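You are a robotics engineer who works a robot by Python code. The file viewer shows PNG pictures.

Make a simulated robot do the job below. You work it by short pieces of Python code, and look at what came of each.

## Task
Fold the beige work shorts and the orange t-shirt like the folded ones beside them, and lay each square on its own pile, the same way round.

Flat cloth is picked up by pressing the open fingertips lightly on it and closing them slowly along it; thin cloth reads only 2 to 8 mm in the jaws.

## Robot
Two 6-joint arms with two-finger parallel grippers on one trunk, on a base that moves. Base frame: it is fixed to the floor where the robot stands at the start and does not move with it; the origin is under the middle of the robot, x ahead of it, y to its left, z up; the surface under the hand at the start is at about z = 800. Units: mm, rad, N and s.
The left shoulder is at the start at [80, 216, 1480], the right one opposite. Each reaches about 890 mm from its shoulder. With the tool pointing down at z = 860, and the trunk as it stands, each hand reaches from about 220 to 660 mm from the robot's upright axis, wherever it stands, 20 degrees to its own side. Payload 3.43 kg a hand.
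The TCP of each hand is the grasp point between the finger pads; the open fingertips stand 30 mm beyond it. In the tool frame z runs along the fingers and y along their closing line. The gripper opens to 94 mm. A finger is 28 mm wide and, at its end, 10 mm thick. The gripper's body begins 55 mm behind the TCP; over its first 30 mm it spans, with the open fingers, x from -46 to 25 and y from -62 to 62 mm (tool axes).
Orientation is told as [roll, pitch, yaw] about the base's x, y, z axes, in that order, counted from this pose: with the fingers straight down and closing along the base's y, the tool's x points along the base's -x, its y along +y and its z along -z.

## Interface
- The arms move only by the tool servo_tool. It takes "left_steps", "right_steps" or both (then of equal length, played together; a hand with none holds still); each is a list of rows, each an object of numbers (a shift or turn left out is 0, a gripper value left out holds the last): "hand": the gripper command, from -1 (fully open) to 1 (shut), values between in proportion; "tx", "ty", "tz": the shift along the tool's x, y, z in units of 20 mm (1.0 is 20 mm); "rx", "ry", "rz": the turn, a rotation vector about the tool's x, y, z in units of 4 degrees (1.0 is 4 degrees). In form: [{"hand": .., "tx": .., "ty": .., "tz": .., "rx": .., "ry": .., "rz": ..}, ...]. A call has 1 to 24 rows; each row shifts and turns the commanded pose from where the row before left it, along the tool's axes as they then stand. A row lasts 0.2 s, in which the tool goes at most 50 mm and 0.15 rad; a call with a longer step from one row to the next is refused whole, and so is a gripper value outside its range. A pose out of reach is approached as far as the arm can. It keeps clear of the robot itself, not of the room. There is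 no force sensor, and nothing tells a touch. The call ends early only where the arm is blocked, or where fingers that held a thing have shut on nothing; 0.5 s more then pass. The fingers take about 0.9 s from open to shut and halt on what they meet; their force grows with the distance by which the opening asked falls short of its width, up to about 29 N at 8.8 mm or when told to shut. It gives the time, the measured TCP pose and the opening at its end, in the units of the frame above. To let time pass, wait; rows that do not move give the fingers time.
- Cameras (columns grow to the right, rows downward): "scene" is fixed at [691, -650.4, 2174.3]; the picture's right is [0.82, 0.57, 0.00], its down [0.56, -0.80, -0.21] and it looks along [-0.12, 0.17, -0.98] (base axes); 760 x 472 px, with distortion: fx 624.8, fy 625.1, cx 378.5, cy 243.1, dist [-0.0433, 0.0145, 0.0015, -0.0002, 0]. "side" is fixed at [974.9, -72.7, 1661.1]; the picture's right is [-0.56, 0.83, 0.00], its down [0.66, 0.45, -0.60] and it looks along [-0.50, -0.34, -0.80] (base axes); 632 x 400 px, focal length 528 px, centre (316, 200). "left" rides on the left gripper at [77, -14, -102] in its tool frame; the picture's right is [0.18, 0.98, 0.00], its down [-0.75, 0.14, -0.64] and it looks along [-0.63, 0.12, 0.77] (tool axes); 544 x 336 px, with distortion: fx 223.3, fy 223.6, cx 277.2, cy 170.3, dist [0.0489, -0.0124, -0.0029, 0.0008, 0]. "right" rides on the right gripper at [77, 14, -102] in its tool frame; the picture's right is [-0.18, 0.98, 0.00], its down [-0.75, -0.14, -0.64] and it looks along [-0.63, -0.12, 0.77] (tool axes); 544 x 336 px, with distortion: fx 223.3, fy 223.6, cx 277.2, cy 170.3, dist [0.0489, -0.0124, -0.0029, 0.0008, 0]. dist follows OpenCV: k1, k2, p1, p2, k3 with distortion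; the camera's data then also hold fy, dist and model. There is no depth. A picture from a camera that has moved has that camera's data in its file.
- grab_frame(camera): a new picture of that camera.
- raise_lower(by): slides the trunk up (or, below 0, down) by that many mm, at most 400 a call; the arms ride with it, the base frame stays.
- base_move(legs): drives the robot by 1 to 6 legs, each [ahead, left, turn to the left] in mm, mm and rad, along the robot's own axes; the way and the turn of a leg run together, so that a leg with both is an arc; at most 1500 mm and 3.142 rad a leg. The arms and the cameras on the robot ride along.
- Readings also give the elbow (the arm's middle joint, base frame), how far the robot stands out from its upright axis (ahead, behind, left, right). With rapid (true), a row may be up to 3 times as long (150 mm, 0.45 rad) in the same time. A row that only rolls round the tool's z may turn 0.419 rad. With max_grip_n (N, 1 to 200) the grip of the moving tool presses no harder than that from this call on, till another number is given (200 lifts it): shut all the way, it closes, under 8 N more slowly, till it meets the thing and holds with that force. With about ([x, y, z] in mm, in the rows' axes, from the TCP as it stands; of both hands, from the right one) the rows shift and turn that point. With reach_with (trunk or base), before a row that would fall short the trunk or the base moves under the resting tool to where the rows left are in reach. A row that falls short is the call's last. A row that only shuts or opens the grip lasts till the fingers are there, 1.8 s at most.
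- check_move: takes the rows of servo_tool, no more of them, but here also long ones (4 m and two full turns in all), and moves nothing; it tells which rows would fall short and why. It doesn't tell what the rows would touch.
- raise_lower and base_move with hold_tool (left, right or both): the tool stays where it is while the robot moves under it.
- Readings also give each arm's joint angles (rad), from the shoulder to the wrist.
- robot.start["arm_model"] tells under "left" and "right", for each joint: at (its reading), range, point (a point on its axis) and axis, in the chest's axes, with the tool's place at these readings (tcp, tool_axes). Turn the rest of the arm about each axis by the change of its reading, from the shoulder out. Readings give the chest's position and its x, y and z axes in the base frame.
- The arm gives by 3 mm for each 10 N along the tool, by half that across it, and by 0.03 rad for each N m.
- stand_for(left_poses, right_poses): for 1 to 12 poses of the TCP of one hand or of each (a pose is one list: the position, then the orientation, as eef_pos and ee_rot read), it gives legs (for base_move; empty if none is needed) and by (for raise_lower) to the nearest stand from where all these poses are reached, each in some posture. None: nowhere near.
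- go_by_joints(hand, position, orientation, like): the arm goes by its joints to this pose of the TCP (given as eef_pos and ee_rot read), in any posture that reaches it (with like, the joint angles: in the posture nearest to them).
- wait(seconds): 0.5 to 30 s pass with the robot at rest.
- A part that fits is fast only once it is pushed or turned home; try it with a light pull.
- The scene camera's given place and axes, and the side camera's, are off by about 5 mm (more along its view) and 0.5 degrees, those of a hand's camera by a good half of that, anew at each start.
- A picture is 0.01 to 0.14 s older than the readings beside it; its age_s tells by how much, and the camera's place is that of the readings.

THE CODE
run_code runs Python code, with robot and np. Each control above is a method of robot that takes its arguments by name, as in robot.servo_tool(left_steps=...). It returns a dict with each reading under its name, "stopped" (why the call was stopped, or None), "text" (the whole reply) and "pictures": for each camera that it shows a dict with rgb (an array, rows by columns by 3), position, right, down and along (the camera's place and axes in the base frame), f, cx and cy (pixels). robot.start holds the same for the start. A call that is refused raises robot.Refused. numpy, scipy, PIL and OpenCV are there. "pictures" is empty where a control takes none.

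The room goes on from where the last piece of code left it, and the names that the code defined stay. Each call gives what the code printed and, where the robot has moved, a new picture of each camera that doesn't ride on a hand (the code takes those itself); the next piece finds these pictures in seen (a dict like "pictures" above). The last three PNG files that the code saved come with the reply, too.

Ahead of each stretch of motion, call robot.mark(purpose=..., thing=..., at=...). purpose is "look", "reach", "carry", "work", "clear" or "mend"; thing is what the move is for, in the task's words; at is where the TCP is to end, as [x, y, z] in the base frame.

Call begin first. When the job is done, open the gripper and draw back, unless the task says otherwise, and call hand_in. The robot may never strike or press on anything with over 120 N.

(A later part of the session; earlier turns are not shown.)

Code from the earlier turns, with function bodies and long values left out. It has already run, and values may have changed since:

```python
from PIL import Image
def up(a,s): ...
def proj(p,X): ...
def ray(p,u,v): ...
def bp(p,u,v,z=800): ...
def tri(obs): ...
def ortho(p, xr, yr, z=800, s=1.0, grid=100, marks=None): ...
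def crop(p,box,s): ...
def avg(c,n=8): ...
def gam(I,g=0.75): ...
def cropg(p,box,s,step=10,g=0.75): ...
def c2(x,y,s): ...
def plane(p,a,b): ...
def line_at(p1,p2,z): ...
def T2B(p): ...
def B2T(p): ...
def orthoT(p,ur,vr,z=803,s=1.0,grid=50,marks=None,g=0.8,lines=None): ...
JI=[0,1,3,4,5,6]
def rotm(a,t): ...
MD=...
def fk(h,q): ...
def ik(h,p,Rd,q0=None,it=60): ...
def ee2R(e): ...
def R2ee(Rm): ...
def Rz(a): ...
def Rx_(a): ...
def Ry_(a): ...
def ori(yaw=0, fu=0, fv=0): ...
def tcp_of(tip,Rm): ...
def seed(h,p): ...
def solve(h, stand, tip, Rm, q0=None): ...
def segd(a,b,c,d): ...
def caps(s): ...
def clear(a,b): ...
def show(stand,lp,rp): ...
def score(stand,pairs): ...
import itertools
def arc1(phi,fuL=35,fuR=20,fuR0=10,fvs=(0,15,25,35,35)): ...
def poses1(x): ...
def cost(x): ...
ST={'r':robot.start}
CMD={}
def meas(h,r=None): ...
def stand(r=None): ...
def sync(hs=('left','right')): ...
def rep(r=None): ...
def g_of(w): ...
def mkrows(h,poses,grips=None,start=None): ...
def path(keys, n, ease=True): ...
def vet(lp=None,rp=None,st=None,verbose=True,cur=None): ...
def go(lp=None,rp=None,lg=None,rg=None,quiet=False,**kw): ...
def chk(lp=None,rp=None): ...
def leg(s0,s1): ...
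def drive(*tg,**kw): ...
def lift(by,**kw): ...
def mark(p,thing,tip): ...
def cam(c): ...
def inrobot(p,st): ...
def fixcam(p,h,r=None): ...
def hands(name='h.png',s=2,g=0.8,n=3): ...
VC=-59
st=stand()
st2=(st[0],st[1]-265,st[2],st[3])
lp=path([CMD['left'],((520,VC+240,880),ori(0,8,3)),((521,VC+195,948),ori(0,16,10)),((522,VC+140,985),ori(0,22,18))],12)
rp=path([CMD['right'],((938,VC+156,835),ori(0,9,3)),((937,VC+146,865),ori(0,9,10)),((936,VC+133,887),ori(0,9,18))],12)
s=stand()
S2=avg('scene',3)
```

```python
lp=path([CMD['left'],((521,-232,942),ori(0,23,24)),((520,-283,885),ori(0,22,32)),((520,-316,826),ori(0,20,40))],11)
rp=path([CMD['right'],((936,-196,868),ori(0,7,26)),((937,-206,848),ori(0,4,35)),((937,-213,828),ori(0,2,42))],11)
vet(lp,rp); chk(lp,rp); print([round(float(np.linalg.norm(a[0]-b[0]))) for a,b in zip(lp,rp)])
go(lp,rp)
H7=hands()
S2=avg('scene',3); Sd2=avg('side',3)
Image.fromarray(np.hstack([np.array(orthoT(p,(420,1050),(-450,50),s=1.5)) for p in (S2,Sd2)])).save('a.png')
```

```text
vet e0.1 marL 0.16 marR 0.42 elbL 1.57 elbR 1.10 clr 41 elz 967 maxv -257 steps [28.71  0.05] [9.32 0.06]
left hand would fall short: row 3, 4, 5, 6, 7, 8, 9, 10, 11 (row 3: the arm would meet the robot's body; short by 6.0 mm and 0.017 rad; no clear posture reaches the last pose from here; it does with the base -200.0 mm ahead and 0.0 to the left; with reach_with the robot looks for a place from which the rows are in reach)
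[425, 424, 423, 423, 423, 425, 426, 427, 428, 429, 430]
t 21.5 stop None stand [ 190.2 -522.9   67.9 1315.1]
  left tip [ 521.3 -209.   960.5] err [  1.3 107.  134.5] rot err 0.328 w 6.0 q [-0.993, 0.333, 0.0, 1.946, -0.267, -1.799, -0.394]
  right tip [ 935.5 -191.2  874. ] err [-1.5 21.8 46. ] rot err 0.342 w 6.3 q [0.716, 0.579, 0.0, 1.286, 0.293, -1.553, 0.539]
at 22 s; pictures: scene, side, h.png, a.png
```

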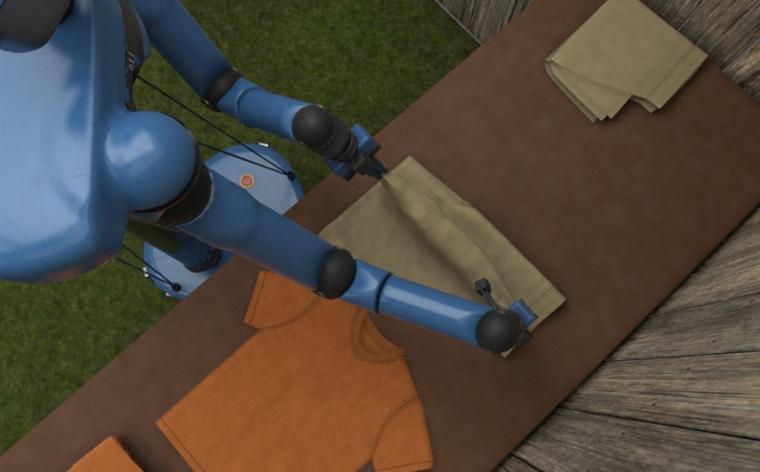

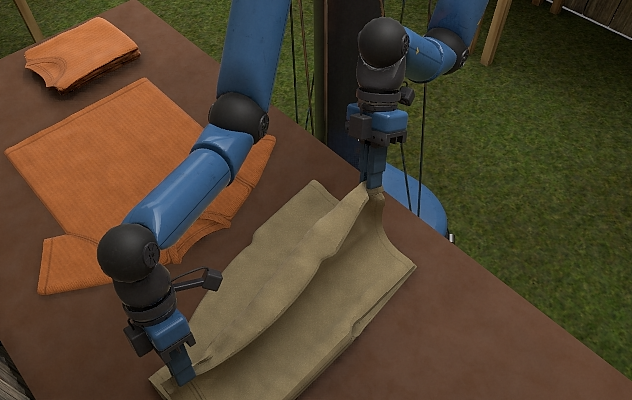

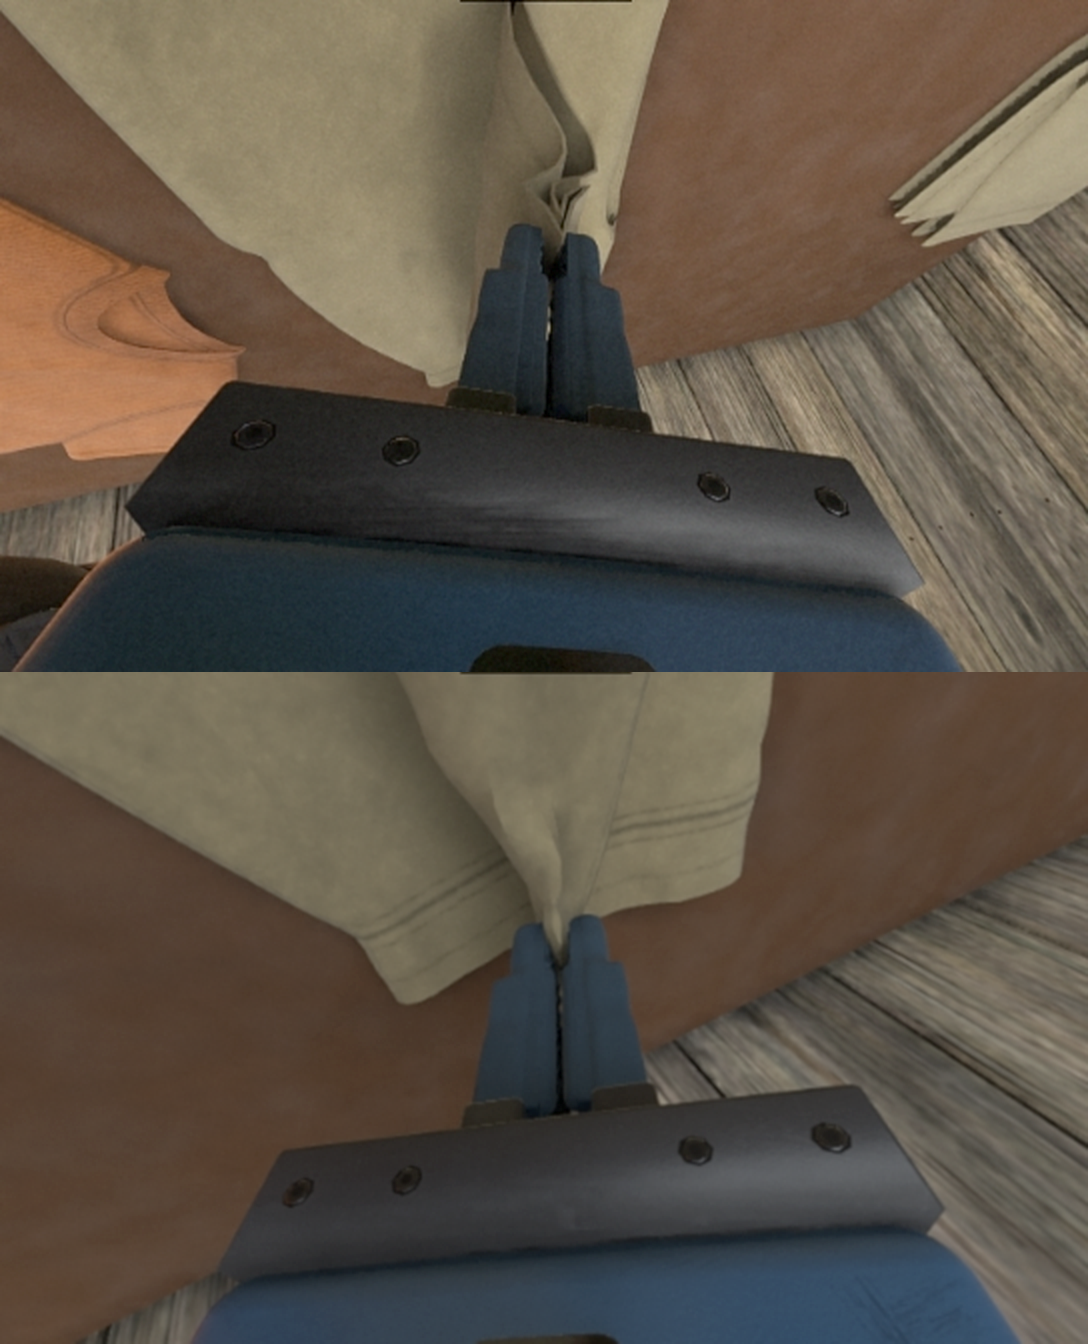

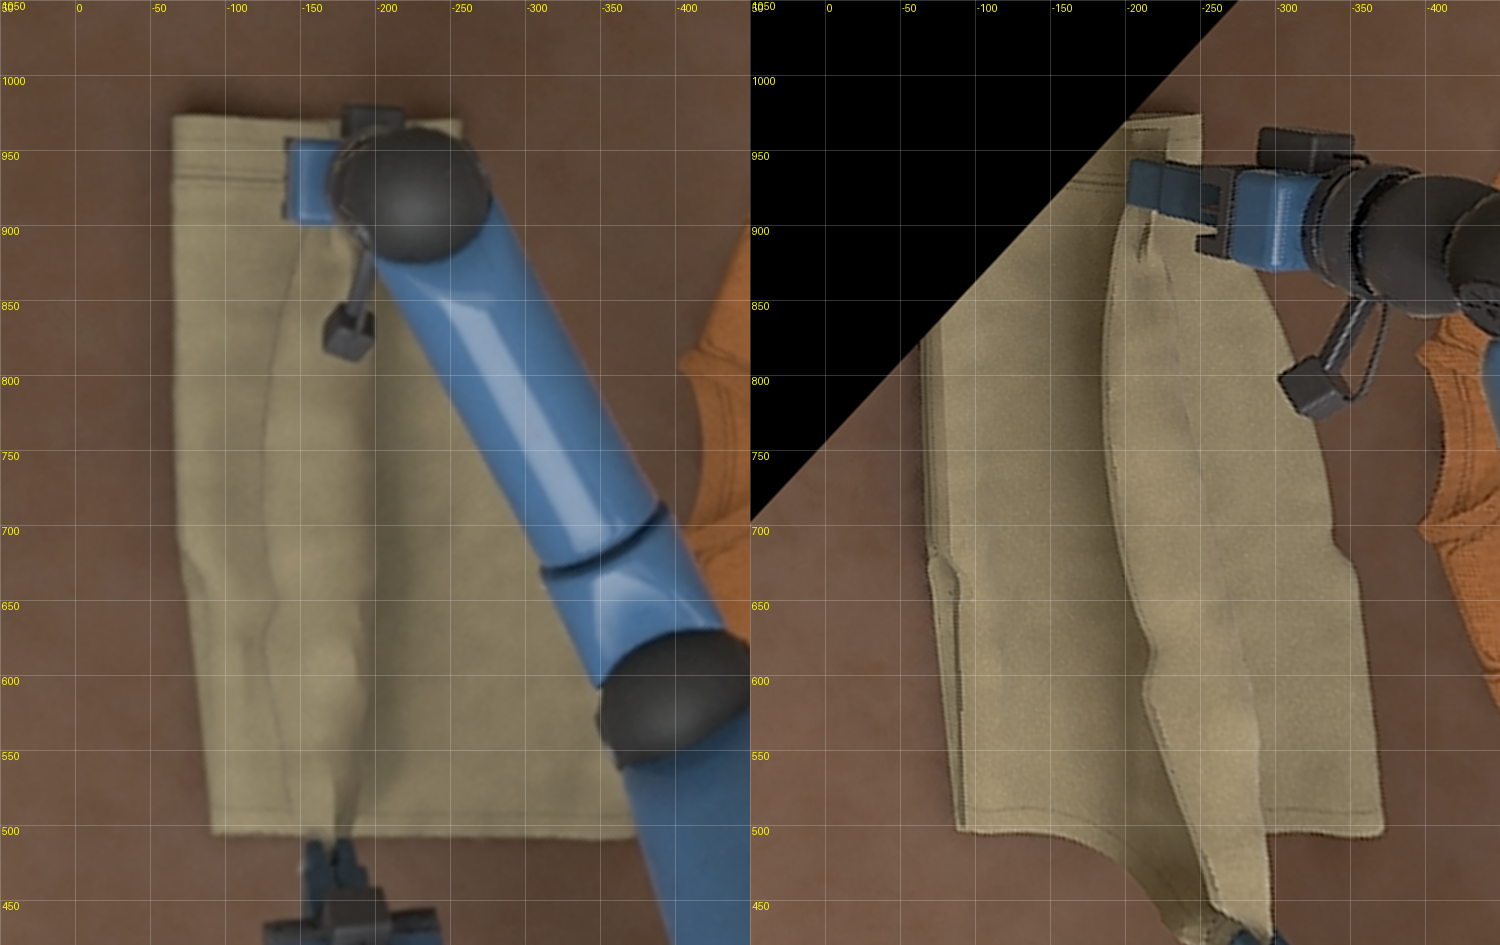

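```python
sync()
def pose_from_q(h,q,st=None):
    st=st or stand(); x,Rx,_,_=fk(h,q); Rs=Rz(st[2]); Rm=Rs@Rx
    return (Rs@x+[st[0],st[1],st[3]]+30*Rm[:,2],Rm)
def curq(h): return np.array(ST['r'][h+'_joint angles'])[JI]
def okq(h,q):
    q0=curq(h); ps=[pose_from_q(h,q0+(np.array(q)-q0)*t) for t in np.linspace(0,1,7)[1:]]
    t=robot.check_move(**{h+'_steps':mkrows(h,ps)})['text']; return 'every row' in t,t
for y in (-0.6,-0.8,-0.9,-1.0,-1.1,-1.2,-1.3):
    lo,hi=-0.3,0.9
    if not okq('left',[y,hi,1.4,-0.3,-1.6,-0.3])[0]: print(y,'hi fails',okq('left',[y,hi,1.4,-0.3,-1.6,-0.3])[1][:150]); continue
    for k in range(5):
        m=(lo+hi)/2
        if okq('left',[y,m,1.6,-0.3,-1.6,-0.3])[0]: hi=m
        else: lo=m
    print(y,round(hi,2))
```

```text
-0.6 -0.26
-0.8 -0.26
-0.9 -0.26
-1.0 hi fails left hand would fall short: row 1, 2, 3, 4, 5, 6 (row 1: the arm would meet the robot's body; short by 42.0 mm and 0.035 rad; no clear posture reaches
-1.1 hi fails left hand would fall short: row 1, 2, 3, 4, 5, 6 (row 1: the arm would meet the robot's body; short by 43.0 mm and 0.035 rad; no clear posture reaches
-1.2 hi fails left hand would fall short: row 1, 2, 3, 4, 5, 6 (row 1: the arm would meet the robot's body; short by 46.0 mm and 0.052 rad; no clear posture reaches
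-1.3 hi fails left hand would fall short: row 1, 2, 3, 4, 5, 6 (row 1: the arm would meet the robot's body; short by 51.0 mm and 0.07 rad; no clear posture reaches
at 22 s; pictures: scene, side
```

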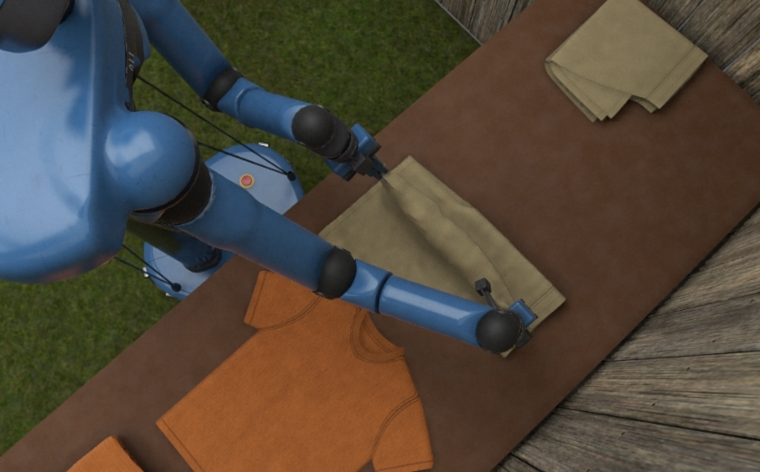

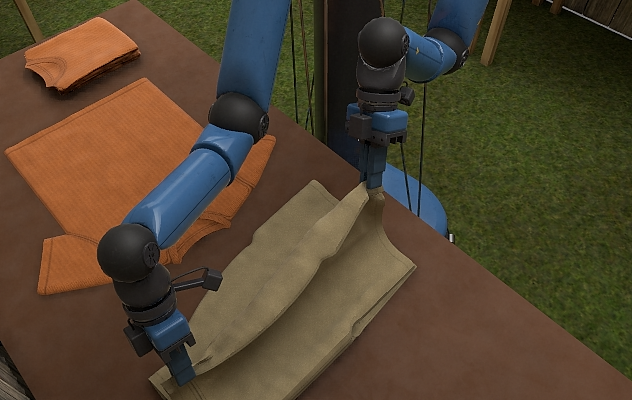

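```python
for h in MD: MD[h]['rg'][0,0]=-0.98
res=[]
for hd,v,u,fuL,fvL,fuR in itertools.product([45,50,55,60,65],[-560,-600,-640,-680,-720],[190,205],[10,20],[25,40],[5,15]):
    st=(u,v,hd,1315)
    pr=[(CMD['left'],CMD['right']),(((520,-316,826),ori(0,fuL,fvL)),((937,-213,828),ori(0,fuR,42))),(((520,-350,860),ori(0,fuL,fvL)),((937,-250,860),ori(0,fuR,42)))]
    res.append((round(float(score(st,pr)),2),st,fuL,fvL,fuR))
res.sort(key=lambda r:-r[0]); print(*res[:16],sep='\n')
_,st,fuL,fvL,fuR=res[0]
print(show(st,CMD['left'],CMD['right'])); print(show(st,((520,-316,826),ori(0,fuL,fvL)),((937,-213,828),ori(0,fuR,42))))
```

```text
(0.04, (205, -600, 45, 1315), 10, 25, 5)
(0.04, (205, -600, 45, 1315), 10, 25, 15)
(0.04, (205, -600, 45, 1315), 20, 25, 5)
(0.04, (205, -600, 45, 1315), 20, 25, 15)
(0.04, (205, -640, 55, 1315), 20, 25, 5)
(0.04, (205, -640, 55, 1315), 20, 25, 15)
(0.03, (205, -640, 55, 1315), 10, 25, 5)
(0.03, (205, -640, 55, 1315), 10, 25, 15)
(0.03, (205, -680, 65, 1315), 20, 25, 5)
(0.03, (205, -680, 65, 1315), 20, 25, 15)
(0.02, (190, -680, 65, 1315), 20, 25, 5)
(0.02, (190, -680, 65, 1315), 20, 25, 15)
(0.01, (205, -680, 60, 1315), 10, 25, 5)
(0.01, (205, -680, 60, 1315), 10, 25, 15)
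(0.01, (205, -680, 60, 1315), 20, 25, 5)
(0.01, (205, -680, 60, 1315), 20, 25, 15)
L e0 q[-0.48  0.15  2.22 -0.21 -1.86 -0.5 ] m0.14 elz962 | R e0 q[ 0.09  1.04  0.42  0.24 -1.1   0.65] m0.38 elz1162 | clr 188
L e0 q[-0.85  0.07  1.87 -0.45 -1.75 -0.1 ] m0.13 elz956 | R e0 q[ 0.21  0.85  0.52  0.68 -0.96  0.33] m0.49 elz1103 | clr 113
at 22 s; pictures: none, as the robot has not moved
```

```python
def chk(lp=None,rp=None):
    a={}
    if lp: a['left_steps']=mkrows('left',lp[:24])
    if rp: a['right_steps']=mkrows('right',rp[:24])
    t=robot.check_move(**a)['text']; ok='every row is in reach' in t
    if not ok: print(t[:700])
    return ok
def gos(lp=None,rp=None,lg=None,rg=None,**kw):
    vet(lp,rp)
    if chk(lp,rp): return go(lp,rp,lg,rg,**kw)
    print('NOT MOVED')
r=drive((200,-594,46),hold_tool='both')
lp=path([CMD['left'],((521,-250,925),ori(0,21,25)),((520,-289,877),ori(0,16,30)),((520,-316,824),ori(0,10,35))],10)
rp=path([CMD['right'],((936,-199,861),ori(0,8,29)),((937,-207,845),ori(0,7,36)),((937,-213,828),ori(0,6,42))],10)
print([round(float(np.linalg.norm(a[0]-b[0]))) for a,b in zip(lp,rp)])
gos(lp,rp)
H7=hands()
def tops(ur,vr,s=1.5,z=803,name='a.png',**kw):
    global S2,Sd2
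    S2=avg('scene',3); Sd2=avg('side',3)
    Image.fromarray(np.hstack([np.array(orthoT(p,ur,vr,s=s,z=z,**kw)) for p in (S2,Sd2)])).save(name)
tops((420,1050),(-450,50))
```

```text
t 25.6 stop None stand [ 199.6 -592.2   46.4 1315.1]
  left tip [ 518.4 -205.   961.1] err [0. 0. 0.] rot err 0.000 w 6.0 q [-0.513, 0.162, 0.0, 2.199, -0.225, -1.857, -0.49]
  right tip [ 932.6 -185.   874.1] err [0. 0. 0.] rot err 0.000 w 6.3 q [0.119, 0.99, 0.0, 0.511, 0.243, -1.147, 0.653]
[423, 423, 423, 423, 424, 426, 427, 428, 429, 430]
vet e0.2 marL 0.01 marR 0.51 elbL 1.77 elbR 0.55 clr 88 elz 956 maxv -296 steps [24.52  0.05] [8.04 0.05]
t 28.3 stop None stand [ 199.8 -592.8   46.4 1315.1]
  left tip [ 520.8 -316.3  823.5] err [ 0.8 -0.3 -0.5] rot err 0.004 w 5.1 q [-0.974, 0.094, 0.0, 1.766, -0.634, -1.724, -0.038]
  right tip [ 937.  -213.9  828.4] err [ 0.  -0.9  0.4] rot err 0.004 w 6.3 q [0.25, 0.782, 0.0, 0.646, 0.646, -0.997, 0.365]
at 29 s; pictures: scene, side, h.png, a.png
```

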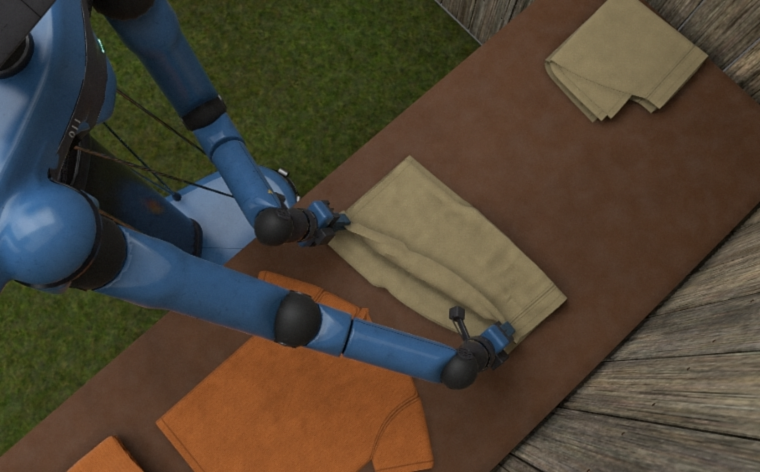

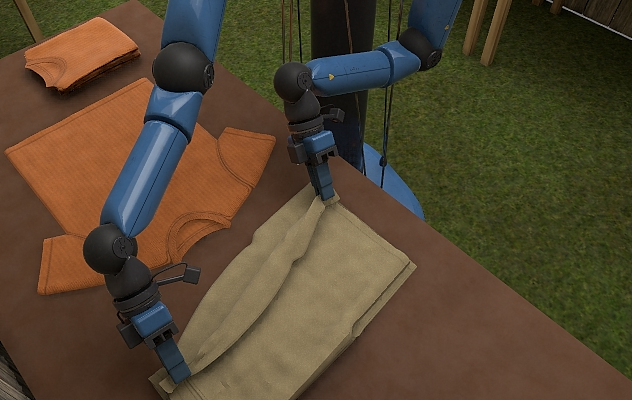

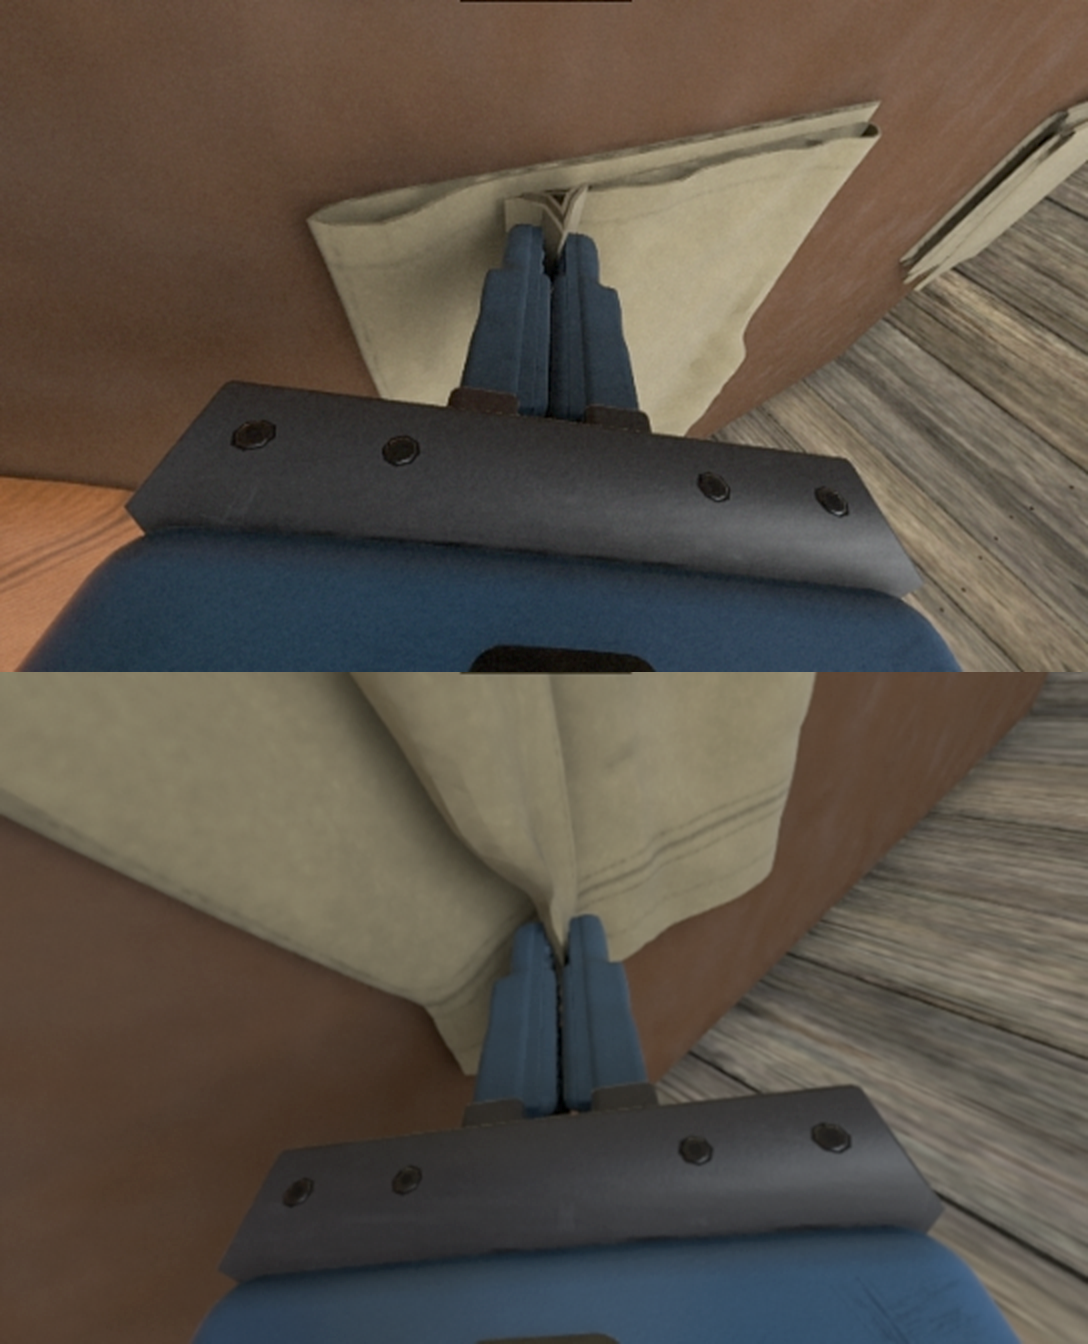

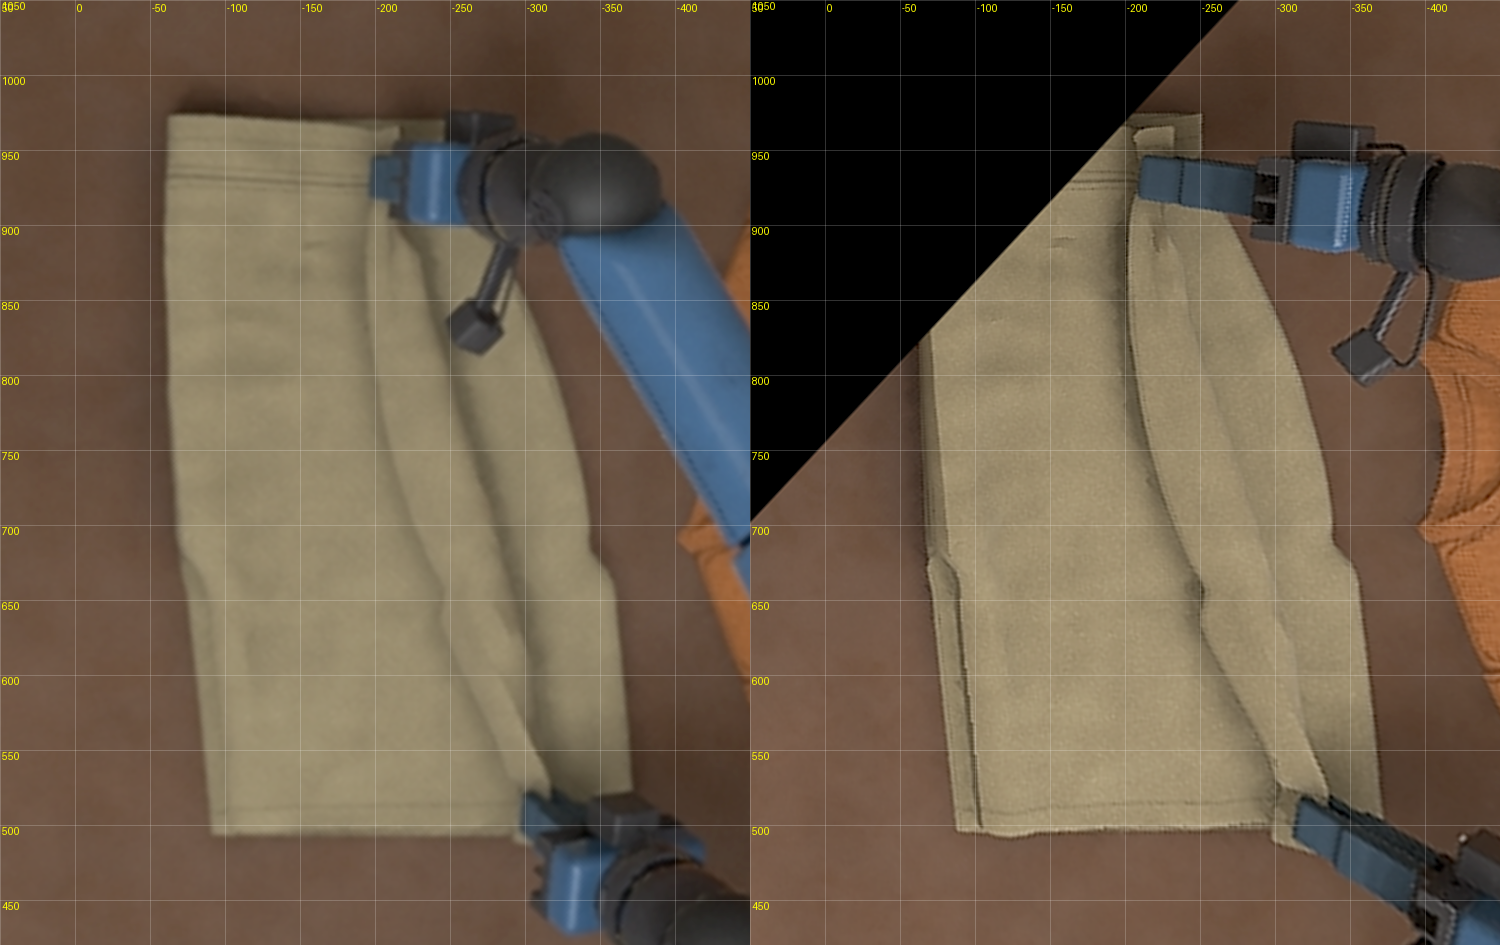

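```python
mark('clear','beige work shorts',(520,-365,880))
l0,r0=CMD['left'],CMD['right']
lp=[((520,-316,826),l0[1]),((520,-318,829),ori(0,11,34)),((520,-322,832),ori(0,12,33))]
rp=[((937,-213,830),r0[1]),((937,-215,833),r0[1]),((937,-219,836),r0[1])]
lp+=path([lp[-1],((520,-345,846),ori(0,15,25)),((520,-365,885),ori(0,18,16))],6)
rp+=path([rp[-1],((937,-245,850),ori(0,6,38)),((930,-270,890),ori(0,6,30))],6)
gs=[g_of(w) for w in (22,34,40,46,46,46,46,46,46)]
gos(lp,rp,gs,gs)
H8=hands(); tops((420,1050),(-450,50))
```

```text
vet e0.2 marL 0.01 marR 0.59 elbL 1.77 elbR 0.64 clr 86 elz 956 maxv -394 steps [16.51  0.07] [18.35  0.06]
t 31.5 stop None stand [ 199.8 -592.8   46.4 1315. ]
  left tip [ 520.6 -365.6  885. ] err [ 0.6 -0.6 -0. ] rot err 0.005 w 46.2 q [-0.927, 0.079, 0.0, 2.073, -0.312, -1.843, -0.063]
  right tip [ 930.6 -270.2  889.9] err [ 0.6 -0.2 -0.1] rot err 0.005 w 46.2 q [0.269, 0.686, 0.0, 1.107, 0.387, -1.421, 0.586]
at 31 s; pictures: scene, side, h.png, a.png
```

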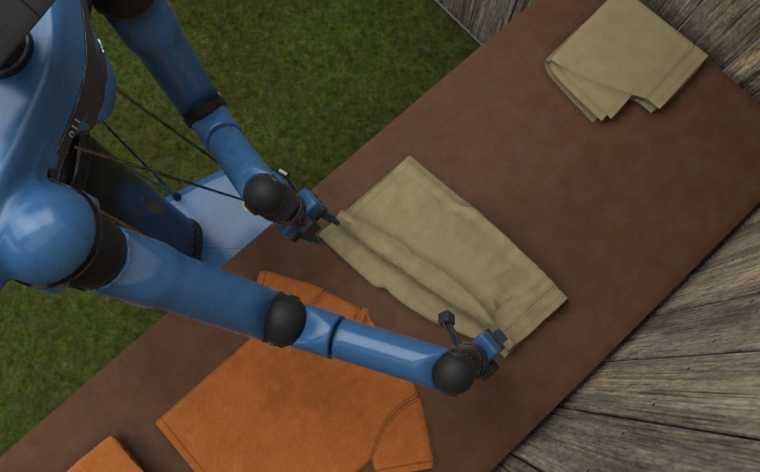

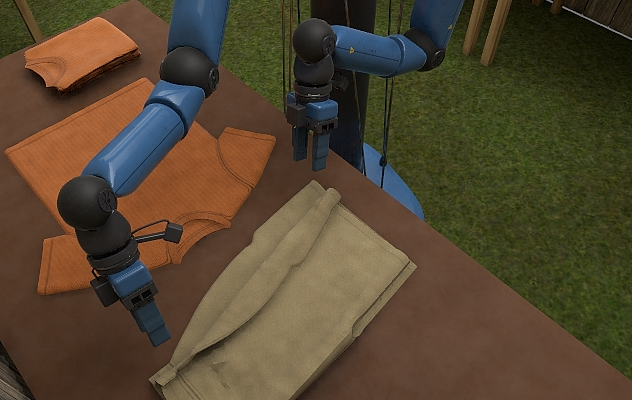

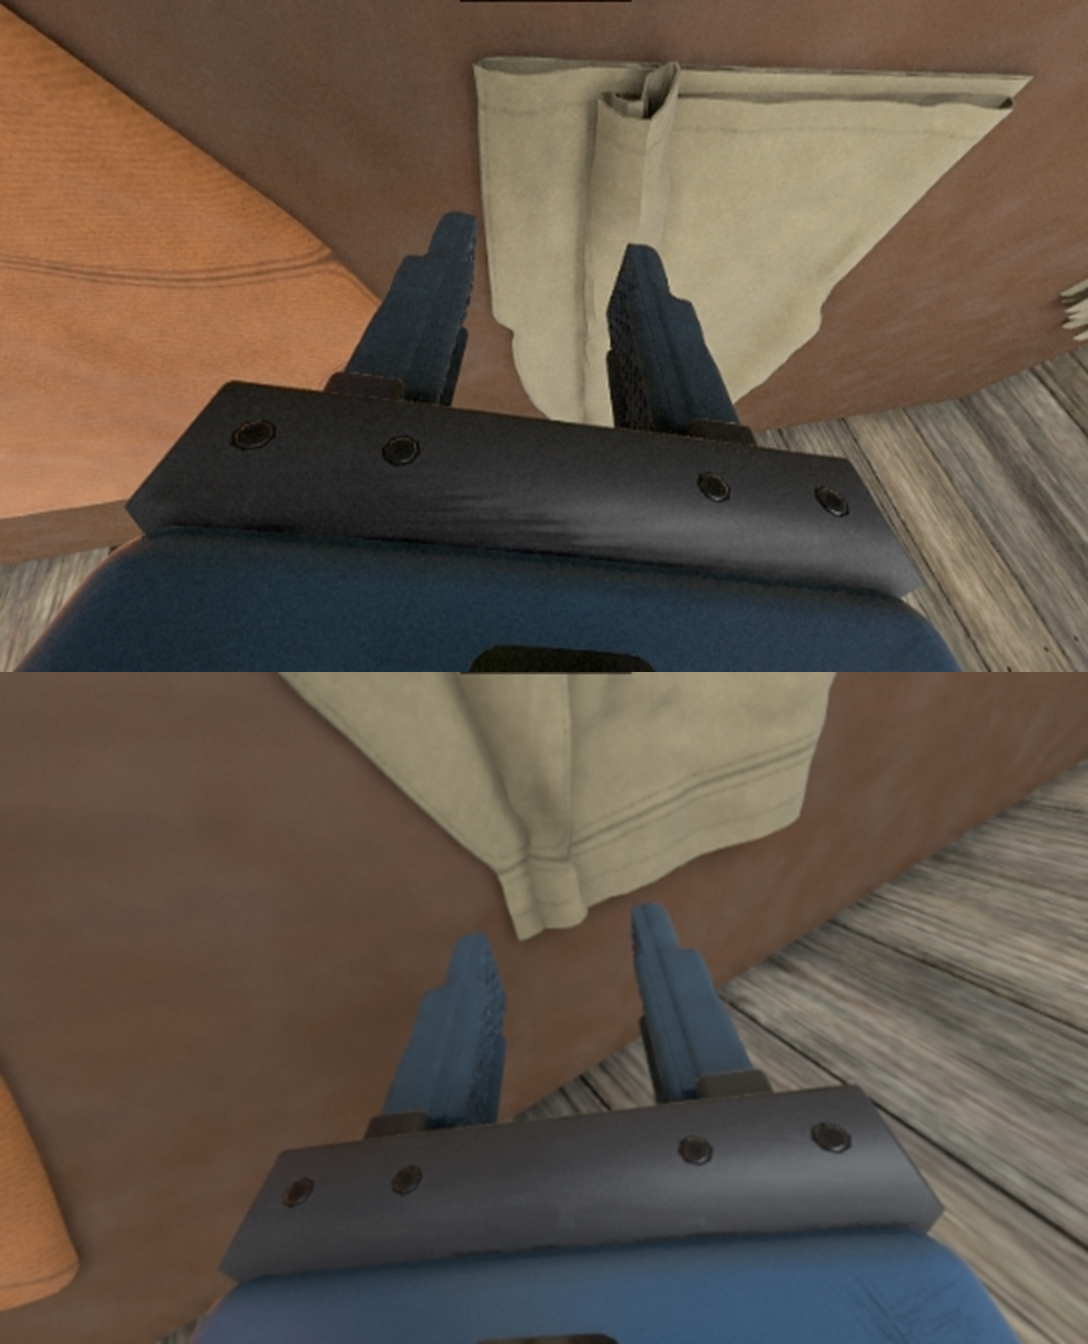

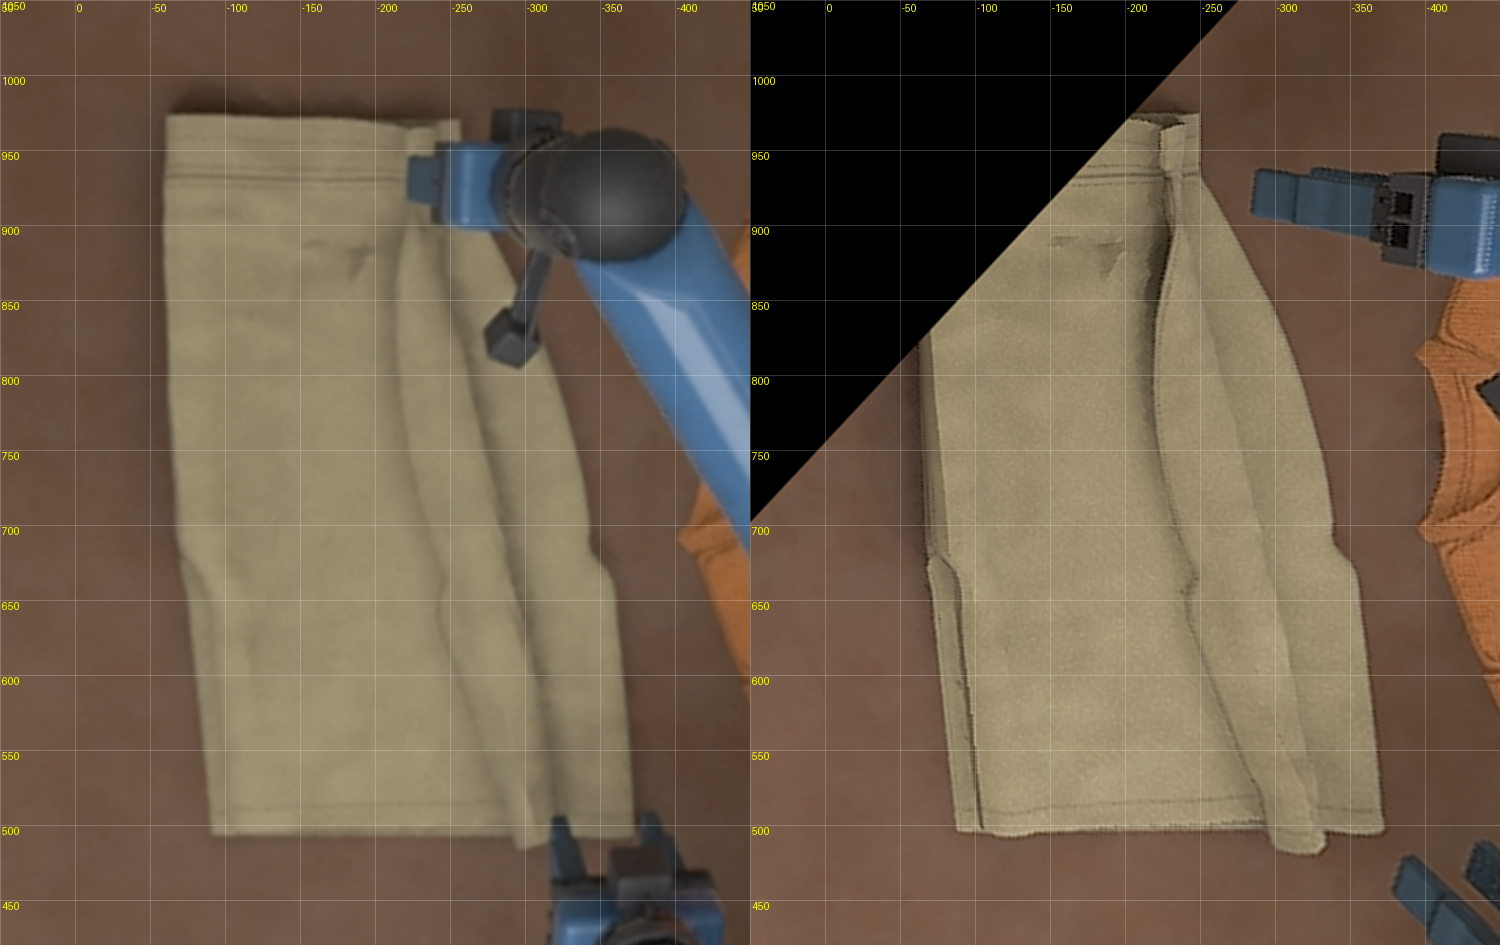

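```python
mark('work','beige work shorts',(555,-355,810))
oL,oR=ori(0,6,4),ori(0,5,8)
lp=path([CMD['left'],((540,-280,868),ori(0,12,10)),((555,-205,835),oL),((555,-212,810),oL)],9)
rp=path([CMD['right'],((880,-210,875),ori(0,5,18)),((835,-158,838),oR),((832,-163,811),oR)],9)
lp+=path([lp[-1],((555,-355,809),oL)],9)
rp+=path([rp[-1],((828,-300,810),oR)],9)
gos(lp,rp)
H8=hands(); tops((420,1050),(-450,50))
```

```text
vet e3.6 marL 0.12 marR 0.14 elbL 1.57 elbR 0.18 clr 52 elz 958 maxv -221 steps [42.84  0.06] [39.92  0.08]
right hand would fall short: row 7 (row 7: the arm is stretched; short by 3.0 mm and 0.0 rad; another posture of the arm reaches the last pose; with reach_with the robot looks for a place from which the rows are in reach)
NOT MOVED
at 31 s; pictures: scene, side, h.png, a.png
```

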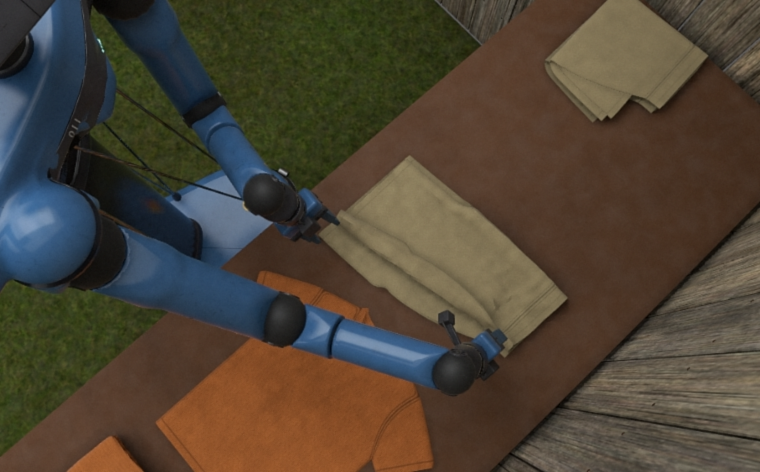

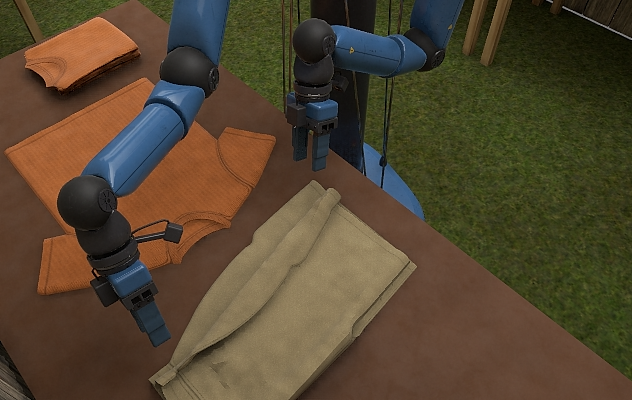

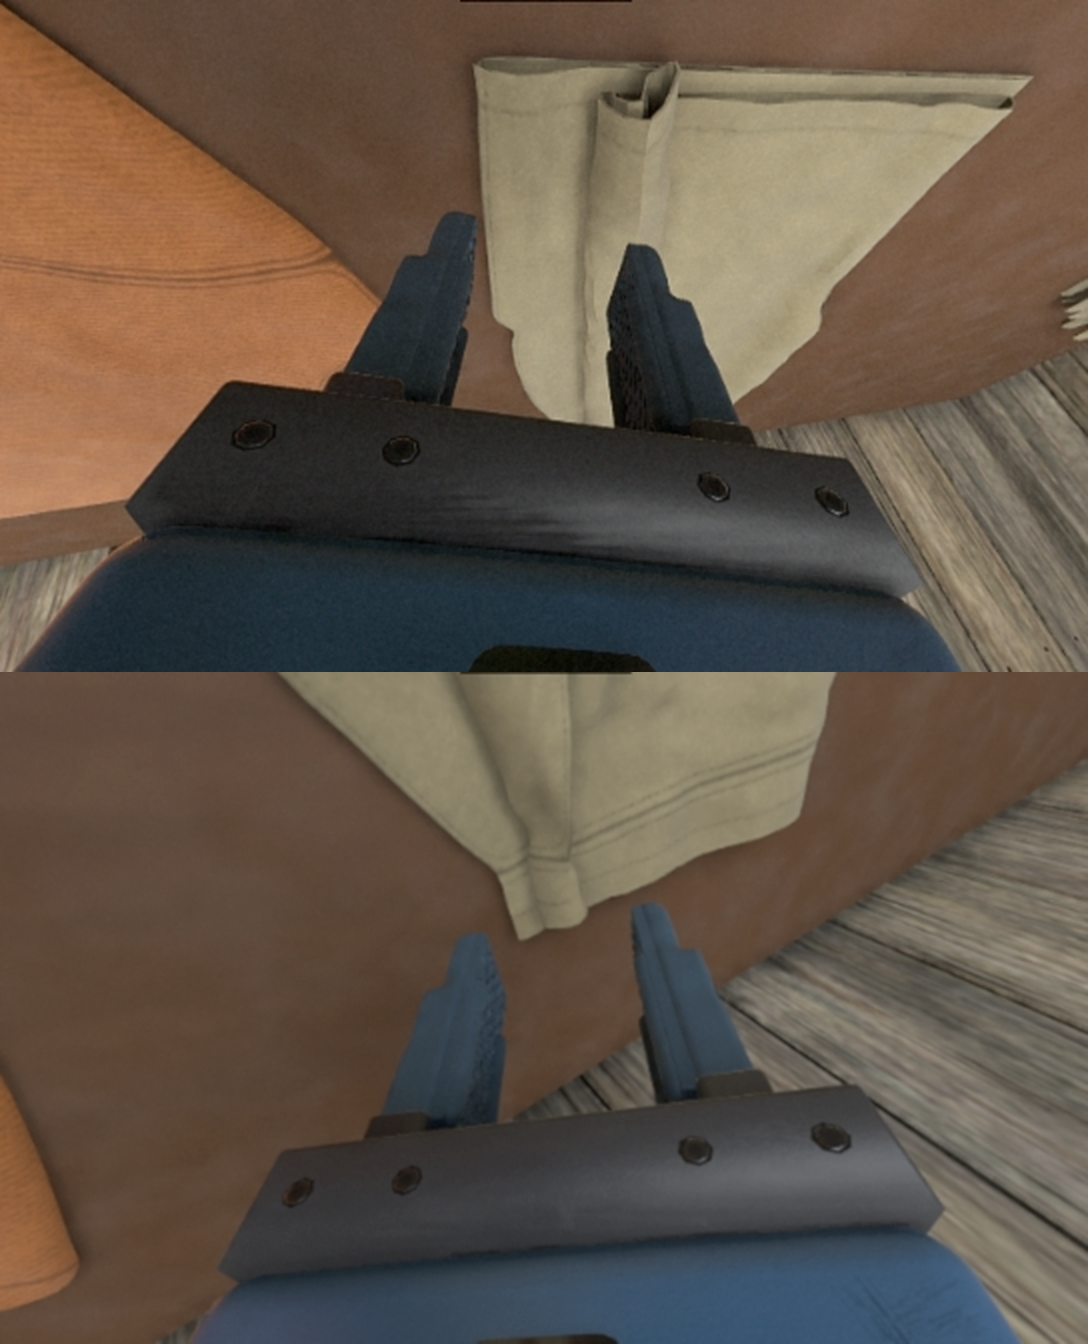

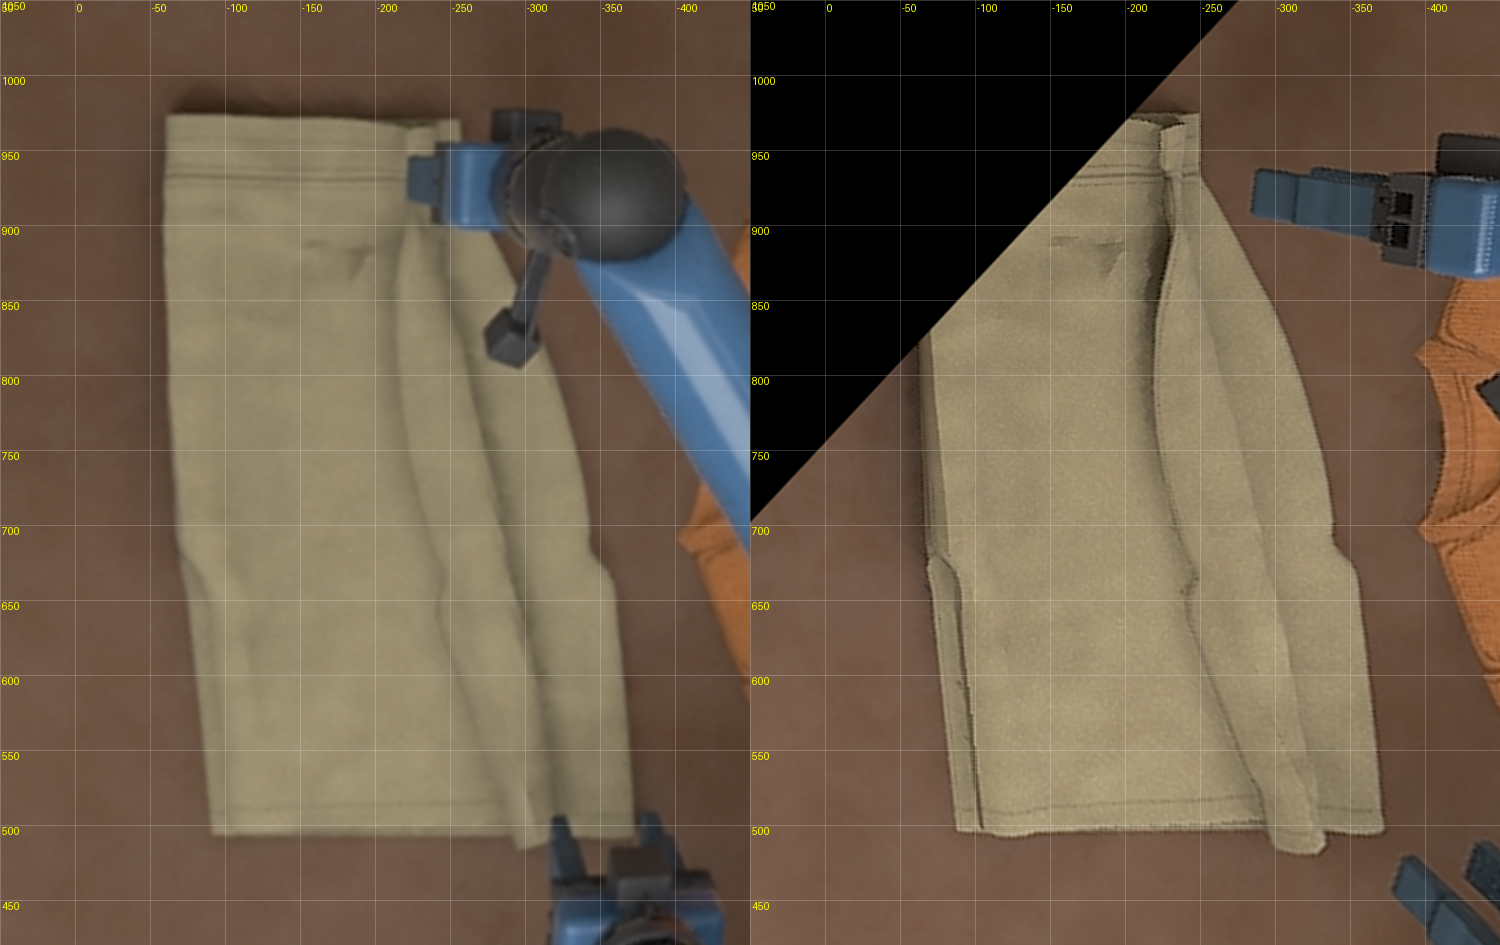

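```python
def low(Rm,w):
    # how far the lowest fingertip corner lies under the tip centre
    return abs(Rm[2,1])*(w/2+8)+abs(Rm[2,0])*11
oL,oR=ori(0,6,6),ori(0,8,15)
zl,zr=809+low(oL,46),810+low(oR,46)
lp=path([CMD['left'],((540,-280,868),ori(0,12,10)),((555,-208,838),oL),((555,-214,zl),oL)],10)
rp=path([CMD['right'],((865,-215,878),ori(0,7,22)),((812,-162,845),oR),((810,-167,zr),oR)],10)
lp+=path([lp[-1],((555,-358,zl),oL)],10)
rp+=path([rp[-1],((805,-306,zr),oR)],10)
if gos(lp,rp):
    H8=hands(); tops((420,1050),(-450,50))
```

```text
vet e0.2 marL 0.11 marR 0.43 elbL 1.59 elbR 0.90 clr 48 elz 958 maxv -233 steps [38.94  0.05] [39.62  0.05]
t 35.8 stop None stand [ 200.1 -592.9   46.4 1315. ]
  left tip [ 555.5 -358.7  813. ] err [ 0.5 -0.7 -0.4] rot err 0.005 w 46.2 q [-0.805, 0.237, 0.0, 1.682, -0.11, -1.815, -0.04]
  right tip [ 805.9 -307.2  819.6] err [ 0.9 -1.2  0.1] rot err 0.002 w 46.2 q [0.091, 0.372, 0.0, 1.485, 0.101, -1.58, 0.754]
at 36 s; pictures: scene, side, h.png, a.png
```

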